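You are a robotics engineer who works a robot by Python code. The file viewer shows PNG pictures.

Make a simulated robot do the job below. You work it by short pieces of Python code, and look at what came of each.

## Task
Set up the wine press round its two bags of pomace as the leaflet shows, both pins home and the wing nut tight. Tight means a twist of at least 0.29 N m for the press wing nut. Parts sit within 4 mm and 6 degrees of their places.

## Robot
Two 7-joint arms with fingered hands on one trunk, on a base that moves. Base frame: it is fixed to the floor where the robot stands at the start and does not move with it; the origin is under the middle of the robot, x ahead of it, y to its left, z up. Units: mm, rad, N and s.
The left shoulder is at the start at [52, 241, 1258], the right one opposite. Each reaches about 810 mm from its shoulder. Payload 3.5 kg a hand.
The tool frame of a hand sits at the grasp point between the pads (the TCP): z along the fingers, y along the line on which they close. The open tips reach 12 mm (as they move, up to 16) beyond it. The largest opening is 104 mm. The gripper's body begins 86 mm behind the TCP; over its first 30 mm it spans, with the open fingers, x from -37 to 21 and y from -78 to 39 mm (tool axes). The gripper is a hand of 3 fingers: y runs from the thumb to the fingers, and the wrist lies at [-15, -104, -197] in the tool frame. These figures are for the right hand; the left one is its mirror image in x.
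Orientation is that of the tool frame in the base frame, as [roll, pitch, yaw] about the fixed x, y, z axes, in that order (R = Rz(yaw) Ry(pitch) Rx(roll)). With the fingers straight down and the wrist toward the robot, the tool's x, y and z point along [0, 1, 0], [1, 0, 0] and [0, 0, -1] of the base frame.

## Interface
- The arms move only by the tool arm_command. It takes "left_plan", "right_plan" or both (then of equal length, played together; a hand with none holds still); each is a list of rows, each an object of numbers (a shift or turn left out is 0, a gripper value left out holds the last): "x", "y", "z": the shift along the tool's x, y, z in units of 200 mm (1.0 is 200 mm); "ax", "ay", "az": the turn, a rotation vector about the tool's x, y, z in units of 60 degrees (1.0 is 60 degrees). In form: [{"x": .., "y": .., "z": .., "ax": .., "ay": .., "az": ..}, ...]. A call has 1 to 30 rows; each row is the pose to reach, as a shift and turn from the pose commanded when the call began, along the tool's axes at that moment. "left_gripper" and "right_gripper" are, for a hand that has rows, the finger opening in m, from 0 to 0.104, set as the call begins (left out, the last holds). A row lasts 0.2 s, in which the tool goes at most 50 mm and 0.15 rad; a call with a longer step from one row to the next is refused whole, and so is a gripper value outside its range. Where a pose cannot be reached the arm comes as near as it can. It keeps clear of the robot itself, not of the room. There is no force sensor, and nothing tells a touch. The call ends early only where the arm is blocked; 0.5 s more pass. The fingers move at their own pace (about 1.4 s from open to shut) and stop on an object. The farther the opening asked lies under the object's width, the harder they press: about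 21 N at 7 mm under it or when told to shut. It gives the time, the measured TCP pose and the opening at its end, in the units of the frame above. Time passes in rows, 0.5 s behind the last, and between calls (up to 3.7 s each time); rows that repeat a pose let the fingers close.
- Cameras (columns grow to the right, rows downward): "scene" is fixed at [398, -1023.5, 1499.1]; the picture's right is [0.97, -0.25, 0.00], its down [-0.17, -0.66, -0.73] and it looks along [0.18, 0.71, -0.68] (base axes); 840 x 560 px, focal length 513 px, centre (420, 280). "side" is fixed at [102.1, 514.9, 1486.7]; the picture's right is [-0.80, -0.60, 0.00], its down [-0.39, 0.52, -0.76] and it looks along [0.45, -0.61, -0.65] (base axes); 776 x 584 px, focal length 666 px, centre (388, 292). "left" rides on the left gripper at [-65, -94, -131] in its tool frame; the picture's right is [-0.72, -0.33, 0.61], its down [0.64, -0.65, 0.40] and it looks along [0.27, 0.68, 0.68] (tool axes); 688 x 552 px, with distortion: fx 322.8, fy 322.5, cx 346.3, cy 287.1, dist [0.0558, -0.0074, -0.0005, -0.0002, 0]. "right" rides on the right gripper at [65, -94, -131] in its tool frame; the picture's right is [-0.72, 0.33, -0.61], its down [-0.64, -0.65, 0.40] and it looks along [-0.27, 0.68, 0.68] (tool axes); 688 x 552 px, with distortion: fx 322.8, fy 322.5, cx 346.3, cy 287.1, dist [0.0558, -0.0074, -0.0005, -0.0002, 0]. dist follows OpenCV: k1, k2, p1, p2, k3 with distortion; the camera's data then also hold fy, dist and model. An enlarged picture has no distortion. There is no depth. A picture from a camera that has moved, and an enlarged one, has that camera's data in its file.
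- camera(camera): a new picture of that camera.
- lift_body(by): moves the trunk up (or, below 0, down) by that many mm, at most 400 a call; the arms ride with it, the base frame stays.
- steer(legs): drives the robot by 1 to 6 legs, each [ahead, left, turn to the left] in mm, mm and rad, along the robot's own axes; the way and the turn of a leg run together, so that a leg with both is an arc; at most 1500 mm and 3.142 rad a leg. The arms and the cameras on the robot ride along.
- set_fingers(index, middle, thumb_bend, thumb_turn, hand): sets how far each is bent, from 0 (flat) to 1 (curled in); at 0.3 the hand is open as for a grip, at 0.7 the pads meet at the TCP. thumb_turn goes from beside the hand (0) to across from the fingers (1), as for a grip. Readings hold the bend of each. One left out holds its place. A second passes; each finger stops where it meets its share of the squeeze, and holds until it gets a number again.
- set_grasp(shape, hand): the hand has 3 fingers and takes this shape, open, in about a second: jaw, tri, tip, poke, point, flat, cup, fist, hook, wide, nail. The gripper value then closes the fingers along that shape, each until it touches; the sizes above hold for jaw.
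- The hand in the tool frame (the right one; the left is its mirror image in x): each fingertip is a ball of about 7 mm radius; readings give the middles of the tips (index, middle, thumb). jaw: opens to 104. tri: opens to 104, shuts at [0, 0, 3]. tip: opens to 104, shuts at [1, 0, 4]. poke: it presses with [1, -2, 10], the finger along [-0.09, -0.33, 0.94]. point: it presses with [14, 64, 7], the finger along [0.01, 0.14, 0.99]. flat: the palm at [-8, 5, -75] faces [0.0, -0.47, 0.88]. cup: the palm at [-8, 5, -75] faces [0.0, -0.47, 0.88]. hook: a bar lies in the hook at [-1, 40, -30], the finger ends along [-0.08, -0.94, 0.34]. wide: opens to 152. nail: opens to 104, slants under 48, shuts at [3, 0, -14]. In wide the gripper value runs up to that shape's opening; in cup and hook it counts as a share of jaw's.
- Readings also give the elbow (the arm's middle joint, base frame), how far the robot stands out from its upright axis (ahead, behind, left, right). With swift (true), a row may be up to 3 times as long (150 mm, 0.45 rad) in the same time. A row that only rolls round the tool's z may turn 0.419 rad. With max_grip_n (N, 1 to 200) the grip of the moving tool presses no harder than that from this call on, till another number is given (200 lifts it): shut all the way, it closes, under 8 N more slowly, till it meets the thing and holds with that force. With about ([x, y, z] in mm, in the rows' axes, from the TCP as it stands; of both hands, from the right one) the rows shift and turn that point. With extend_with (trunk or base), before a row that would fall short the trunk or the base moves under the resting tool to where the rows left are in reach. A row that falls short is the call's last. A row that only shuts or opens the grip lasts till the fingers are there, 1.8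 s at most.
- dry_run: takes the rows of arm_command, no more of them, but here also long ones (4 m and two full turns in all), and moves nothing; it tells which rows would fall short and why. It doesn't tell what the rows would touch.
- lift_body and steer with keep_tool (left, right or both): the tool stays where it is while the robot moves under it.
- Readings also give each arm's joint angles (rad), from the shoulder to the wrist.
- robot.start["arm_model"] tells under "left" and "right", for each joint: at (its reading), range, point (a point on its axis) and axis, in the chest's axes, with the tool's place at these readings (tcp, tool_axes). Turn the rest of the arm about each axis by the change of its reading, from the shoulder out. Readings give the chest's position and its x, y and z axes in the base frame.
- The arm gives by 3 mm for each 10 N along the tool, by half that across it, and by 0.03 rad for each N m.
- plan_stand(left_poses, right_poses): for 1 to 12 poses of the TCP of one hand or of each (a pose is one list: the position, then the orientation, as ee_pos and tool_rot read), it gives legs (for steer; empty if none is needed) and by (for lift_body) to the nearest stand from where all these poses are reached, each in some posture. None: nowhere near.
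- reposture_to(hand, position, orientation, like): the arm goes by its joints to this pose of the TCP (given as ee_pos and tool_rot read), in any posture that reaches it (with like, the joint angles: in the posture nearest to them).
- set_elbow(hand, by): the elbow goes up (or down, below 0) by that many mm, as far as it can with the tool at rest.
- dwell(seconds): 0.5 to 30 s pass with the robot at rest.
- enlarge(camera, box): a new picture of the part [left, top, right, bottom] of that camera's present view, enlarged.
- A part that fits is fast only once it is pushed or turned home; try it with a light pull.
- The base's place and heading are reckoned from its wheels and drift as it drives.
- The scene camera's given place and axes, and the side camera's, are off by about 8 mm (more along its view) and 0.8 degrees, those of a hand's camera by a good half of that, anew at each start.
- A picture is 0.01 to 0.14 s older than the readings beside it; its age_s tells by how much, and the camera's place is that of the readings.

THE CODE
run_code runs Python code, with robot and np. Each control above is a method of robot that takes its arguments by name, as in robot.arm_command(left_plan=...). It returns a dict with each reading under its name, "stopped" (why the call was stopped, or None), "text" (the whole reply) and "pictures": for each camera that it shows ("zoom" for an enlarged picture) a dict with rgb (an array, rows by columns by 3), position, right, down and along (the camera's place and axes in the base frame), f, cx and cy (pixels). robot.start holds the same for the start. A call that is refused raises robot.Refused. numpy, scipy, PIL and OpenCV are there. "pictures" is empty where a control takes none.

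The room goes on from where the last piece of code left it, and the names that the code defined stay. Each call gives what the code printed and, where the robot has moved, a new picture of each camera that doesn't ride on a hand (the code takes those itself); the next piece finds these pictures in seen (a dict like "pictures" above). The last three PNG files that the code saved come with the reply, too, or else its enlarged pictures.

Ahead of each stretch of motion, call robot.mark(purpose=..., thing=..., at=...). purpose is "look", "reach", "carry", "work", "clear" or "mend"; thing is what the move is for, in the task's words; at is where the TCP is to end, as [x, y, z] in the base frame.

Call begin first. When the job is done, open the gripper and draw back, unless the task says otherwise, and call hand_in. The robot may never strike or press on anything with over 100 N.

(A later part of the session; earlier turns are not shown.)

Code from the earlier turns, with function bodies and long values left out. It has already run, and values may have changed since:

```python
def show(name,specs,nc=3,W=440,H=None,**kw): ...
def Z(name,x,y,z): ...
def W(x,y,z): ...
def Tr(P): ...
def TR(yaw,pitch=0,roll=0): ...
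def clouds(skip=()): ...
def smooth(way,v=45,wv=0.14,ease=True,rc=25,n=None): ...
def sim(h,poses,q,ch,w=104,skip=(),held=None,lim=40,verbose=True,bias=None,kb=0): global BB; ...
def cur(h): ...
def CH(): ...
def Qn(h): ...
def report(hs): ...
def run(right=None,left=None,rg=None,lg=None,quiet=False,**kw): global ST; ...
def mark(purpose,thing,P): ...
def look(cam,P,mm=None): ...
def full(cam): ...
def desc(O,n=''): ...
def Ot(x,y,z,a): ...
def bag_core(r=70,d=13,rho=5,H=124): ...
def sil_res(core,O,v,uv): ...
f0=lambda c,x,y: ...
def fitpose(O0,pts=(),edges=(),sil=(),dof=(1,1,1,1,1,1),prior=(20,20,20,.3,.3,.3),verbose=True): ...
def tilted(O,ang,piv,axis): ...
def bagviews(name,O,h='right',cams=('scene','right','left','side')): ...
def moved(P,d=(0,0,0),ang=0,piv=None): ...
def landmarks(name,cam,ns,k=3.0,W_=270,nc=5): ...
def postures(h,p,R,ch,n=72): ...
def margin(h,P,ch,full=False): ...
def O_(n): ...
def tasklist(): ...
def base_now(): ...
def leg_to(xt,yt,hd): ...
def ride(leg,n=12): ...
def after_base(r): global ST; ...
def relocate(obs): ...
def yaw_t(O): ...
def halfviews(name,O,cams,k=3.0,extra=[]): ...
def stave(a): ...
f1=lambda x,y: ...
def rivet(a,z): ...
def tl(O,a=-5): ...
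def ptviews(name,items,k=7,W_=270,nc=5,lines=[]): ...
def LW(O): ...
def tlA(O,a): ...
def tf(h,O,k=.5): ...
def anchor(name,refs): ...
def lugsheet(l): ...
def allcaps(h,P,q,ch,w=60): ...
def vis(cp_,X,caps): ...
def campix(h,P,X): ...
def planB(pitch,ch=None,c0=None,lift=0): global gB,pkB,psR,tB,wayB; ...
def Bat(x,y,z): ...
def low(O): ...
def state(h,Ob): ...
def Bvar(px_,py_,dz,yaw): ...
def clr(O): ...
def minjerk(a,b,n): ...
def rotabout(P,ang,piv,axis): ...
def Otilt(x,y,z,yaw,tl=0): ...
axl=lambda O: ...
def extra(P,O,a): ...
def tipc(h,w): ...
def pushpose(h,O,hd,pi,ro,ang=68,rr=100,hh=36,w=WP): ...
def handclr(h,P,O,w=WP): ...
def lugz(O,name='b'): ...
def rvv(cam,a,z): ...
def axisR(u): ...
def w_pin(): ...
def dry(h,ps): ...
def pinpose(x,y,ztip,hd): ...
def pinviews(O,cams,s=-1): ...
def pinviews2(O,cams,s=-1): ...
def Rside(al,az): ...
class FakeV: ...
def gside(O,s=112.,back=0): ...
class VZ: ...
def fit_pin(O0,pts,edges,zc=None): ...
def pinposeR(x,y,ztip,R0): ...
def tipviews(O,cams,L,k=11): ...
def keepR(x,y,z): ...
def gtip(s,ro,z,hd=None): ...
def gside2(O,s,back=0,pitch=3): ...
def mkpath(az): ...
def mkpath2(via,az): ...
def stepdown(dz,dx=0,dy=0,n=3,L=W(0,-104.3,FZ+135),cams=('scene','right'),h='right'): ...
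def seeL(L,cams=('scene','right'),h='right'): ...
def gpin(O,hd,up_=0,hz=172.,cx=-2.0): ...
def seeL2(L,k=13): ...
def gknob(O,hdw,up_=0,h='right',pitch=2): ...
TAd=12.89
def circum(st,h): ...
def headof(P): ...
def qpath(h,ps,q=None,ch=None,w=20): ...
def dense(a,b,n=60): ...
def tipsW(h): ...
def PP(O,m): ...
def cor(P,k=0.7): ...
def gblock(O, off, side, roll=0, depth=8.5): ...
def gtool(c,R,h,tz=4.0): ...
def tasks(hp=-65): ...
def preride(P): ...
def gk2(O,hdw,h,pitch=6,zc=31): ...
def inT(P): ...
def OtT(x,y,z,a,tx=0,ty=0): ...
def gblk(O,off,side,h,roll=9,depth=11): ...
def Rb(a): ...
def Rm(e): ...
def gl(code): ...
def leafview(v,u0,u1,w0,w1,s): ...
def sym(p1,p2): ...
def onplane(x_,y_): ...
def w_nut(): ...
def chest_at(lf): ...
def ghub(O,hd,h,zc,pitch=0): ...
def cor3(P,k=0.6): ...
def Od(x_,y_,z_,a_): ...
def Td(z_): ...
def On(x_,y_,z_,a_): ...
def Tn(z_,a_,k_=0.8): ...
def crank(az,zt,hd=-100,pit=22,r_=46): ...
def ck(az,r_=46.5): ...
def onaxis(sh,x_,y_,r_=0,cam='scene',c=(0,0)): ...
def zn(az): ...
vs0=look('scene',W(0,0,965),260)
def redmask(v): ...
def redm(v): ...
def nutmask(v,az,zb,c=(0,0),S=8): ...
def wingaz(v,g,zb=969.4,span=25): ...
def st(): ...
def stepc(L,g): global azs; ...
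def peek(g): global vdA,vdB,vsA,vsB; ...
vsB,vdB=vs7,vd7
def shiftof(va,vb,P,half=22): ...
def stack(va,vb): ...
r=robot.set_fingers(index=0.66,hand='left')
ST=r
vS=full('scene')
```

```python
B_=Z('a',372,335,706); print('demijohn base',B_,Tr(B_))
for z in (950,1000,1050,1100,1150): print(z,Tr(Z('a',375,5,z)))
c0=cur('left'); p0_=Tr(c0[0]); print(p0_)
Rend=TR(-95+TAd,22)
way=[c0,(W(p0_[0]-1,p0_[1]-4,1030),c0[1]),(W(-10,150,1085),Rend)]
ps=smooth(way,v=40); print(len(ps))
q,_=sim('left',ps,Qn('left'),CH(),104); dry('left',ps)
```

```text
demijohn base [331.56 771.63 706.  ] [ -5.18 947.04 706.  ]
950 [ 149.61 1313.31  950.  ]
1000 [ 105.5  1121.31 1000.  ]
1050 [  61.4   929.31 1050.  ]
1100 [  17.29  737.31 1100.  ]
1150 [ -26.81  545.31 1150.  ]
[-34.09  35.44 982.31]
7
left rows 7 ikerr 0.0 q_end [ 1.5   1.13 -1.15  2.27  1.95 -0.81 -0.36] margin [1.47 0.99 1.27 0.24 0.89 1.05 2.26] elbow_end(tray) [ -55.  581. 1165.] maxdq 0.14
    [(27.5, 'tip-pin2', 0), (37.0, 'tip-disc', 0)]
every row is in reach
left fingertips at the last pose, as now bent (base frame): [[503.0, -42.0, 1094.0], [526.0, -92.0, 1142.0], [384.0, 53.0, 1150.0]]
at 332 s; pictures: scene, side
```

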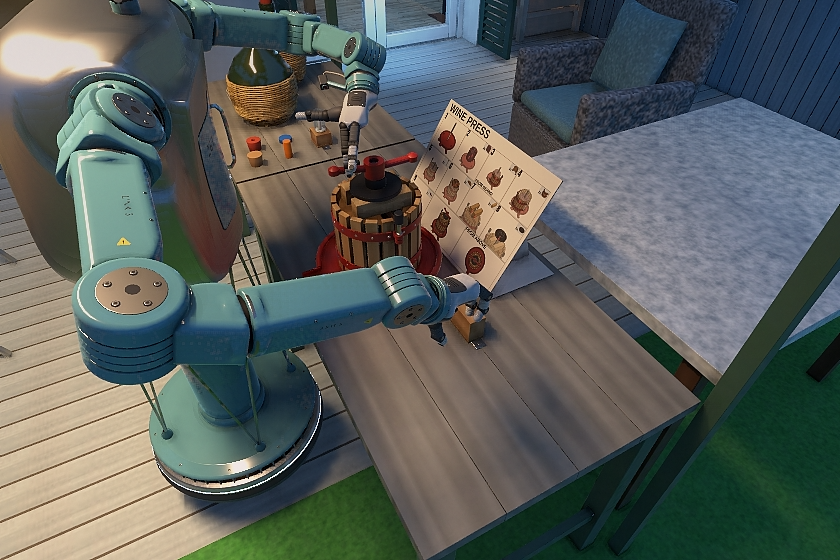

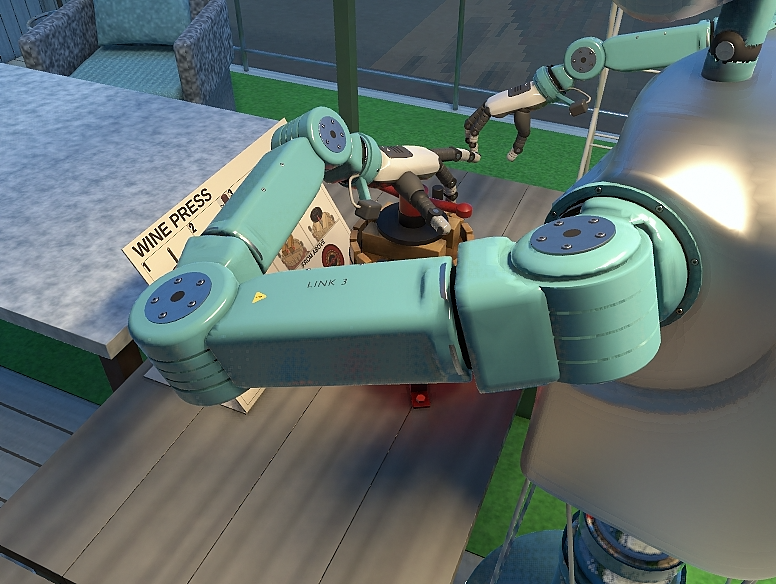

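```python
mark('clear','wing nut',ps[-1])
r=robot.set_fingers(index=0.27,hand='left'); ST=r
report(['left']); st(); print(ST['chest position'],ST['right_ee_pos'])
t_=Tr(tipsW('left')[0])
if t_[1]<-10:
    run(left=ps)
w=peek(-188); stack(vs0,vsB)
```

```text
t=332.8 left at [ 506.06 -123.38  980.8 ] tray [-34.72  35.65 980.8 ] err [-0.67  0.07 -1.51] rot [ 0.17 -0.05  0.05] w 156.1 bend [0.28, 0.0, 0.09, 0.01]
   tips [[-6.0, 62.1, 1.5], [10.7, 106.3, -19.6], [-108.1, -42.8, -87.7]] q [ 1.37  0.58 -1.31  1.87  1.93 -0.93 -0.77] elbow(tray) [  13.  442. 1103.]
tip [-69.51 -12.7  999.42] az -169.6 r 70.7 [-6.0, 62.1, 1.5] 0.28
[169.1, -86.9, 1187.8] [609.3, -492.0, 889.8]
t=334.8 left at [ 504.83   -8.77 1083.2 ] tray [ -10.35  147.65 1083.2 ] err [ 0.18 -2.37 -1.8 ] rot [-0.   -0.23  0.03] w 155.9 bend [0.28, 0.0, 0.08, 0.01]
   tips [[-6.7, 61.6, 2.4], [10.7, 106.3, -19.6], [-108.1, -42.8, -87.7]] q [ 1.51  1.11 -1.17  2.27  1.93 -0.8  -0.34] elbow(tray) [ -52.  579. 1161.]
chest moved [ 2.  -0.1 -0.3]
wing -187.7 -188.0
{'blockR front': [np.float64(-0.4), np.float64(0.17), np.float64(1.0)], 'blockR back': [np.float64(-0.05), np.float64(0.06), np.float64(0.9)], 'disc edge': [np.float64(-0.43), np.float64(0.16), np.float64(0.99)], 'stave': [np.float64(-0.0), np.float64(-0.0), np.float64(1.0)]}
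at 335 s; pictures: scene, side, a.png, b.png
```

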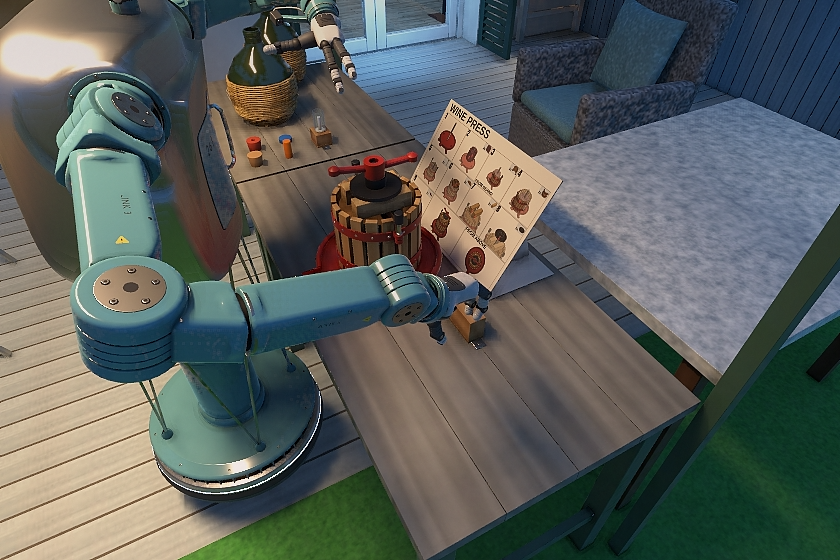

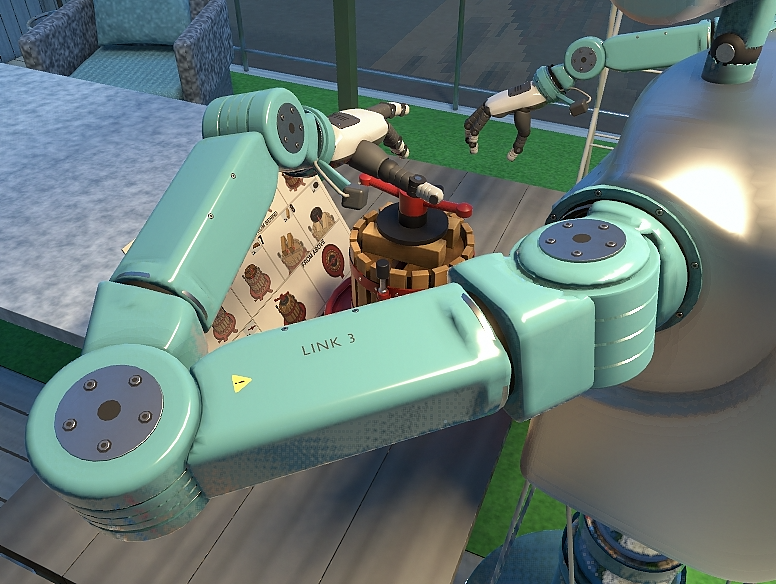

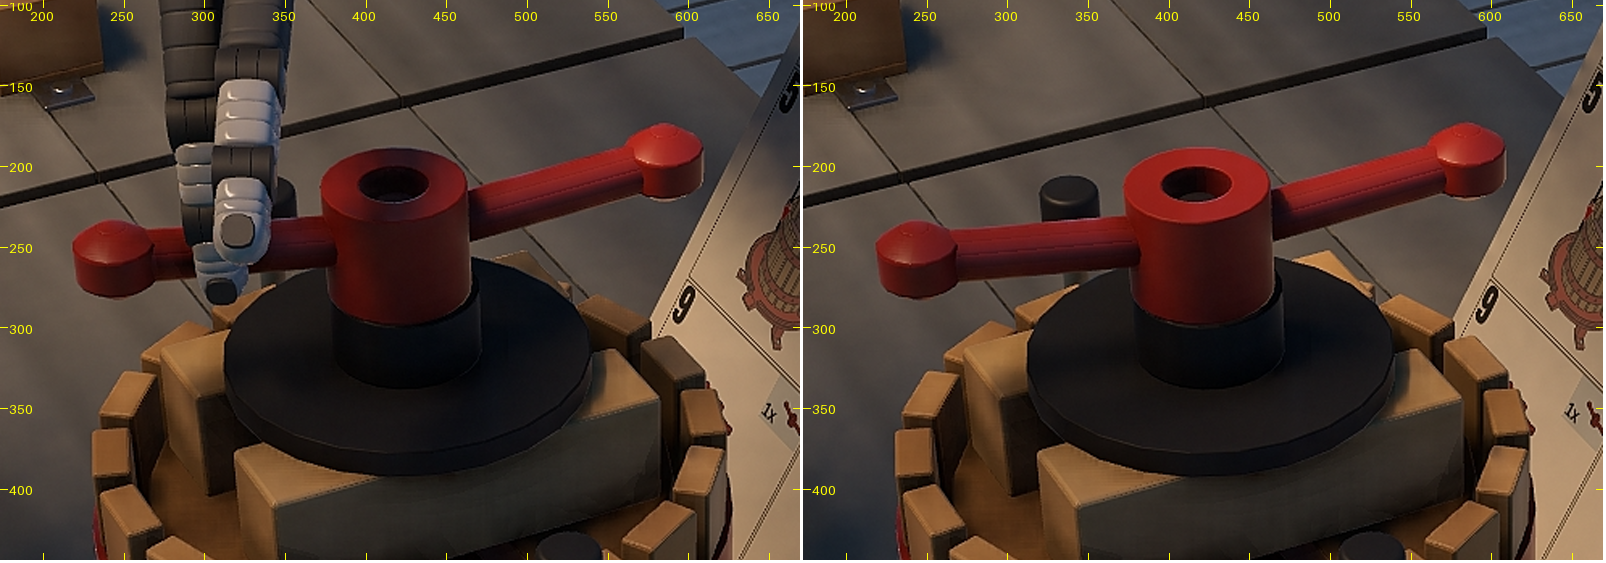

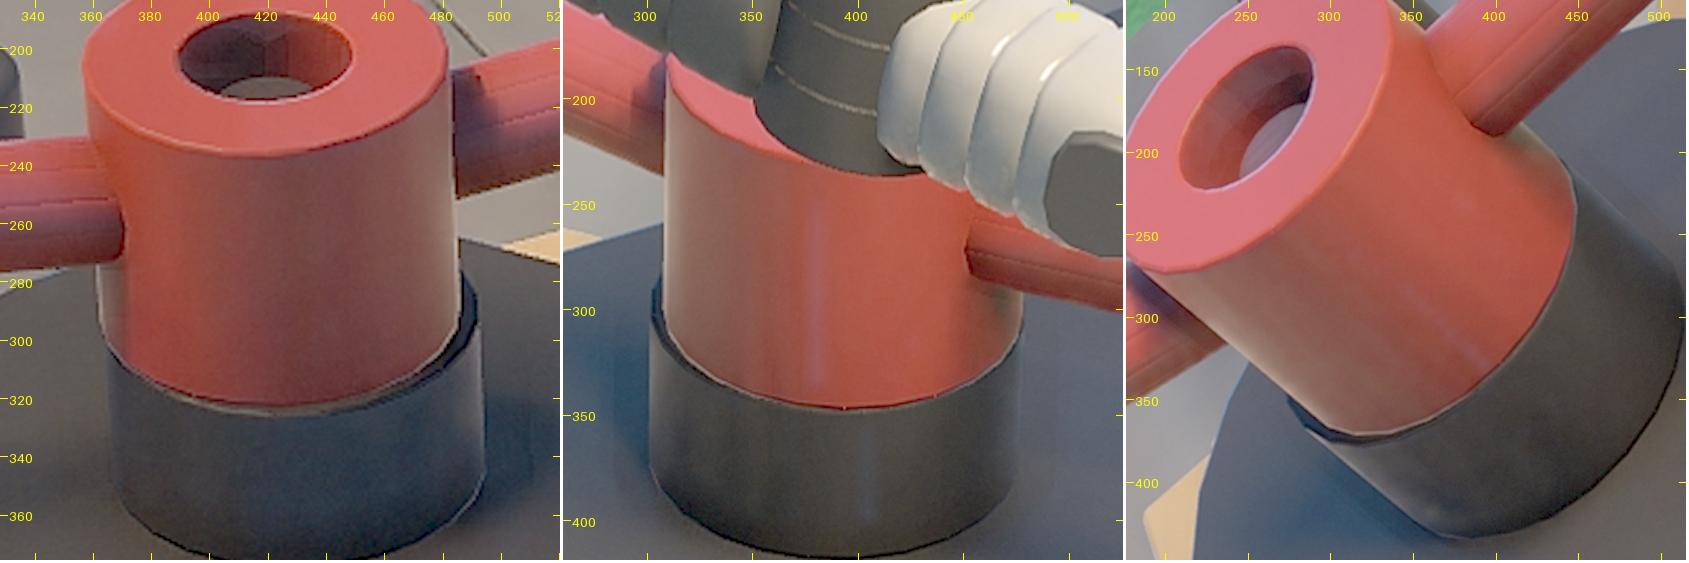

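```python
vA=look('scene',W(0,0,860),360); vB=look('side',W(0,0,900),300); vL=full('left'); vR=full('right')
show('a',[(vA,W(0,0,870),2.2),(vB,W(0,0,900),2.2),(vL,W(0,0,880),2.2)],nc=3,W=620,H=760,gain=1.2)
vLf=look('scene',W(240,-30,840),420)
show('b',[(vLf,W(240,-30,840),2.3)],nc=1,W=1200,H=1000,gain=1.4)
s0=robot.start['pictures']['scene']['rgb']; s1=robot.camera(camera='scene')['pictures']['scene']['rgb']
from PIL import Image
Image.fromarray(np.hstack([s0,s1])).save('c.png')
```

```text
at 335 s; pictures: a.png, b.png, c.png
```

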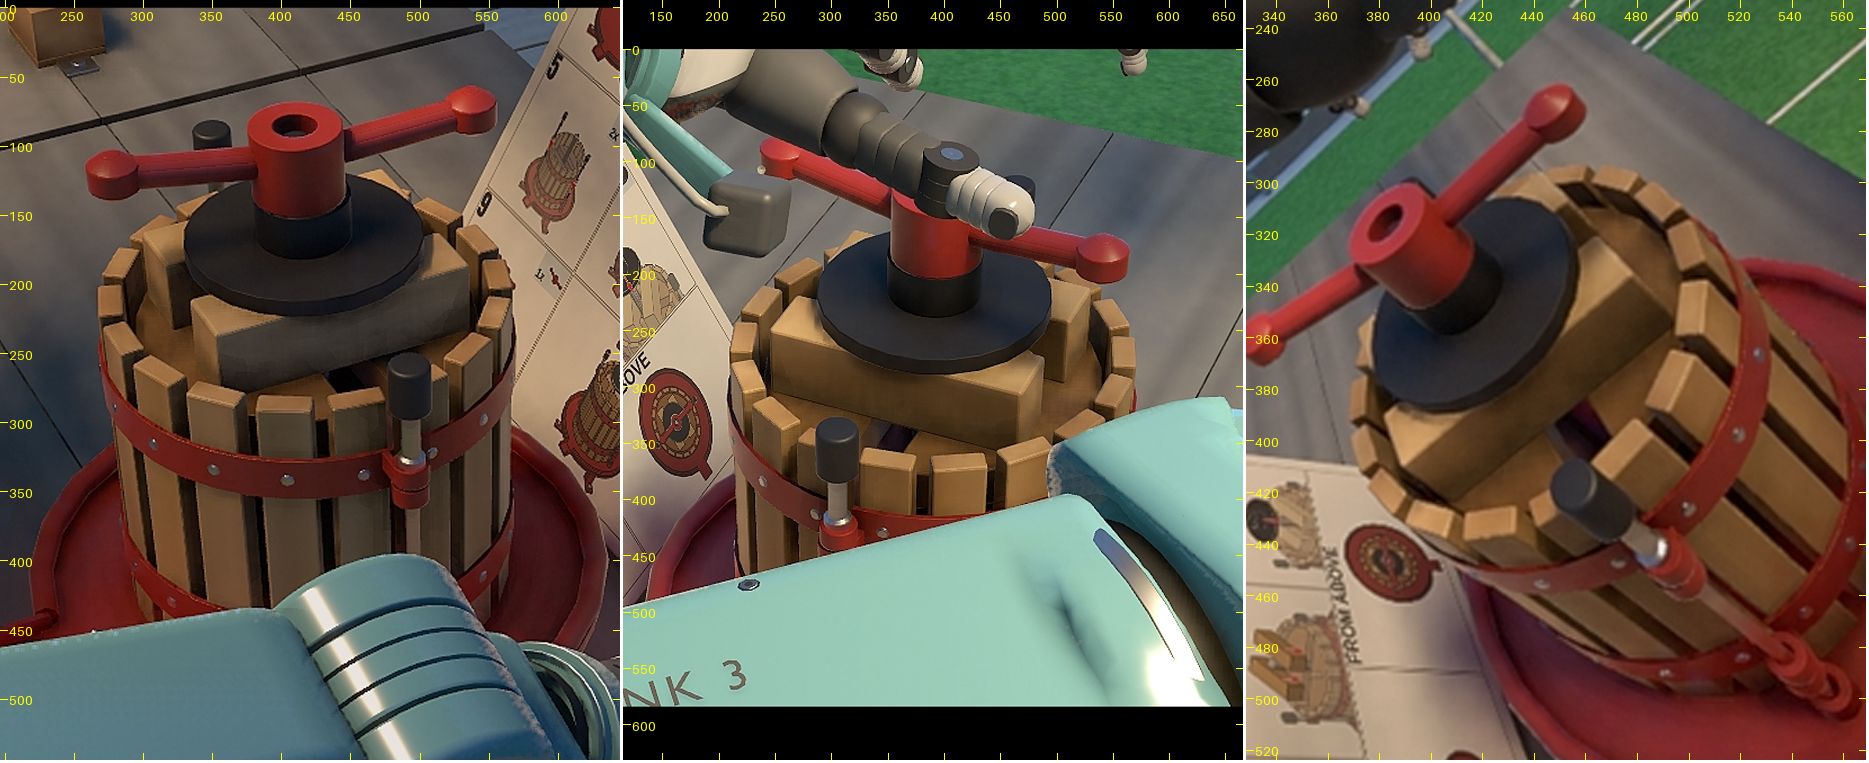

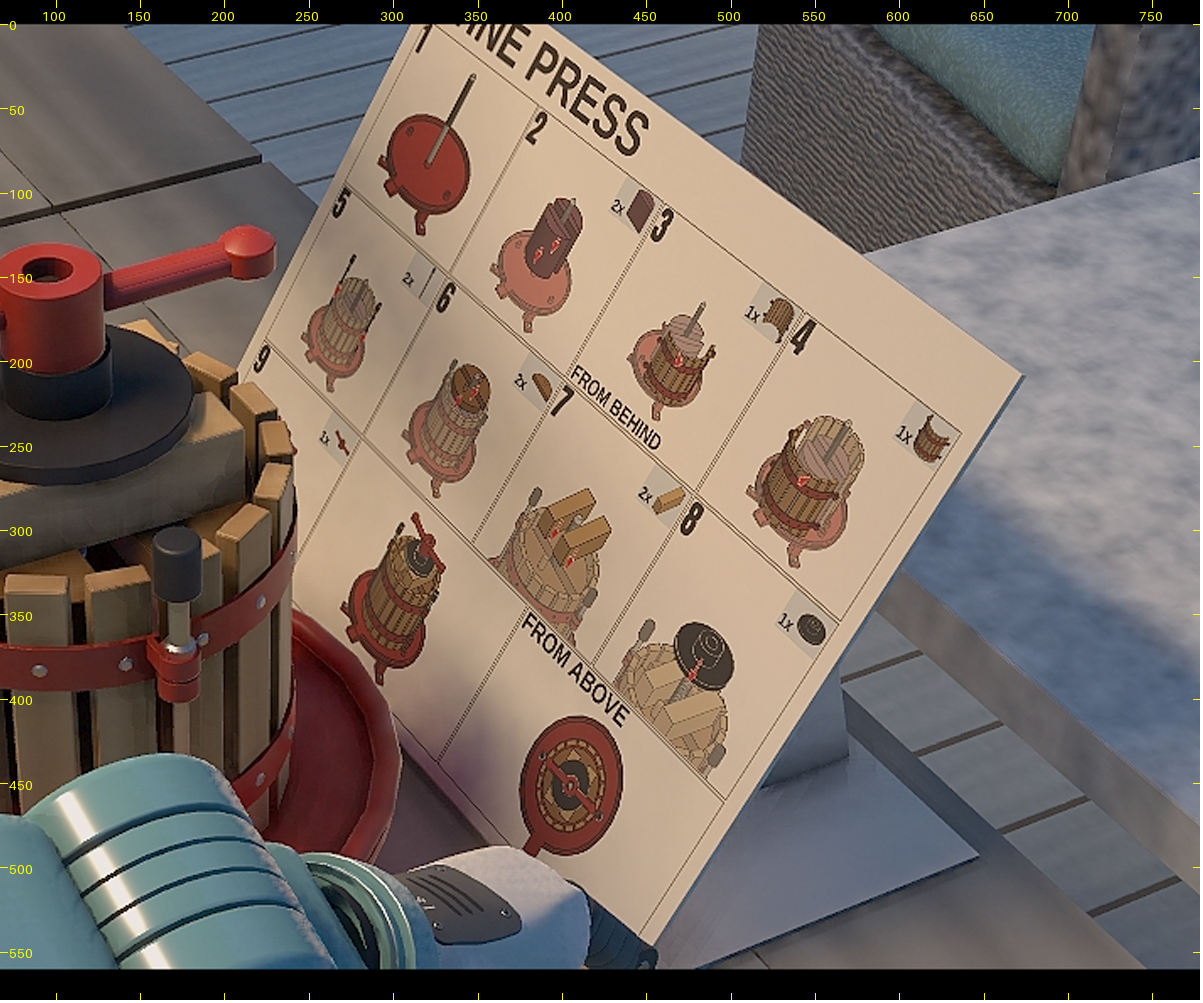

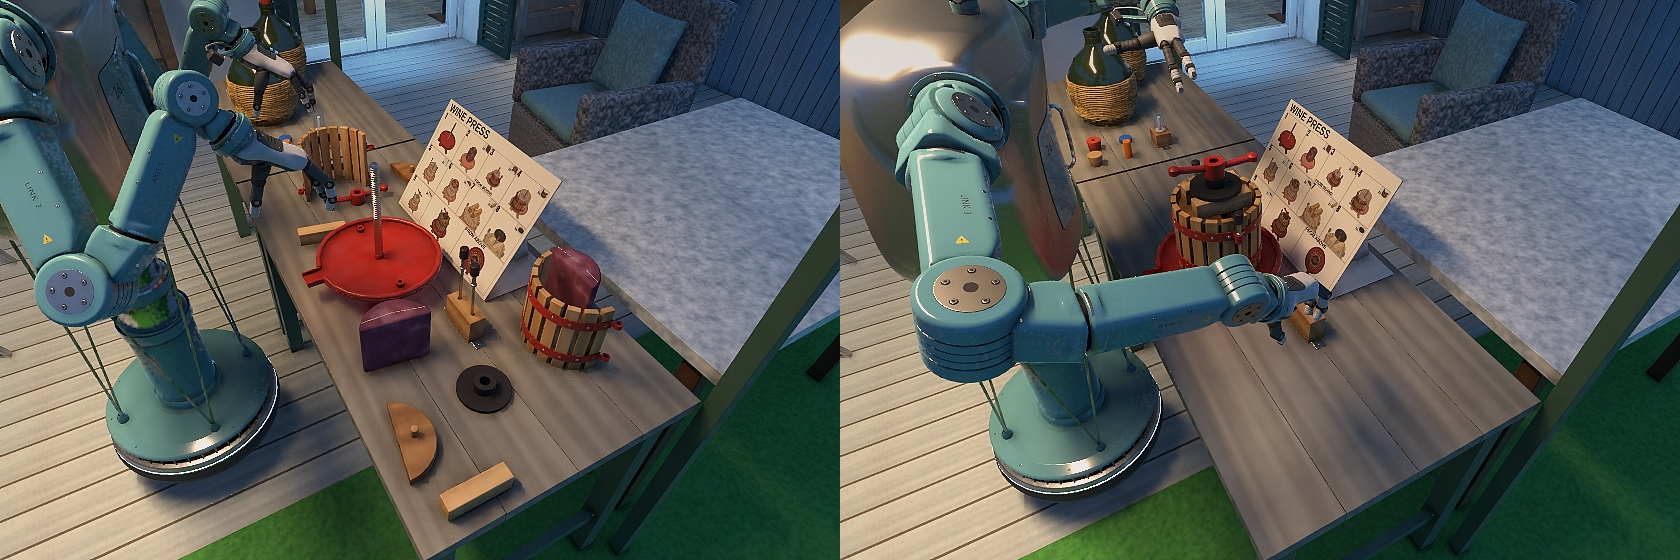

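Request:
hand_in()

```text
Handed in.
```

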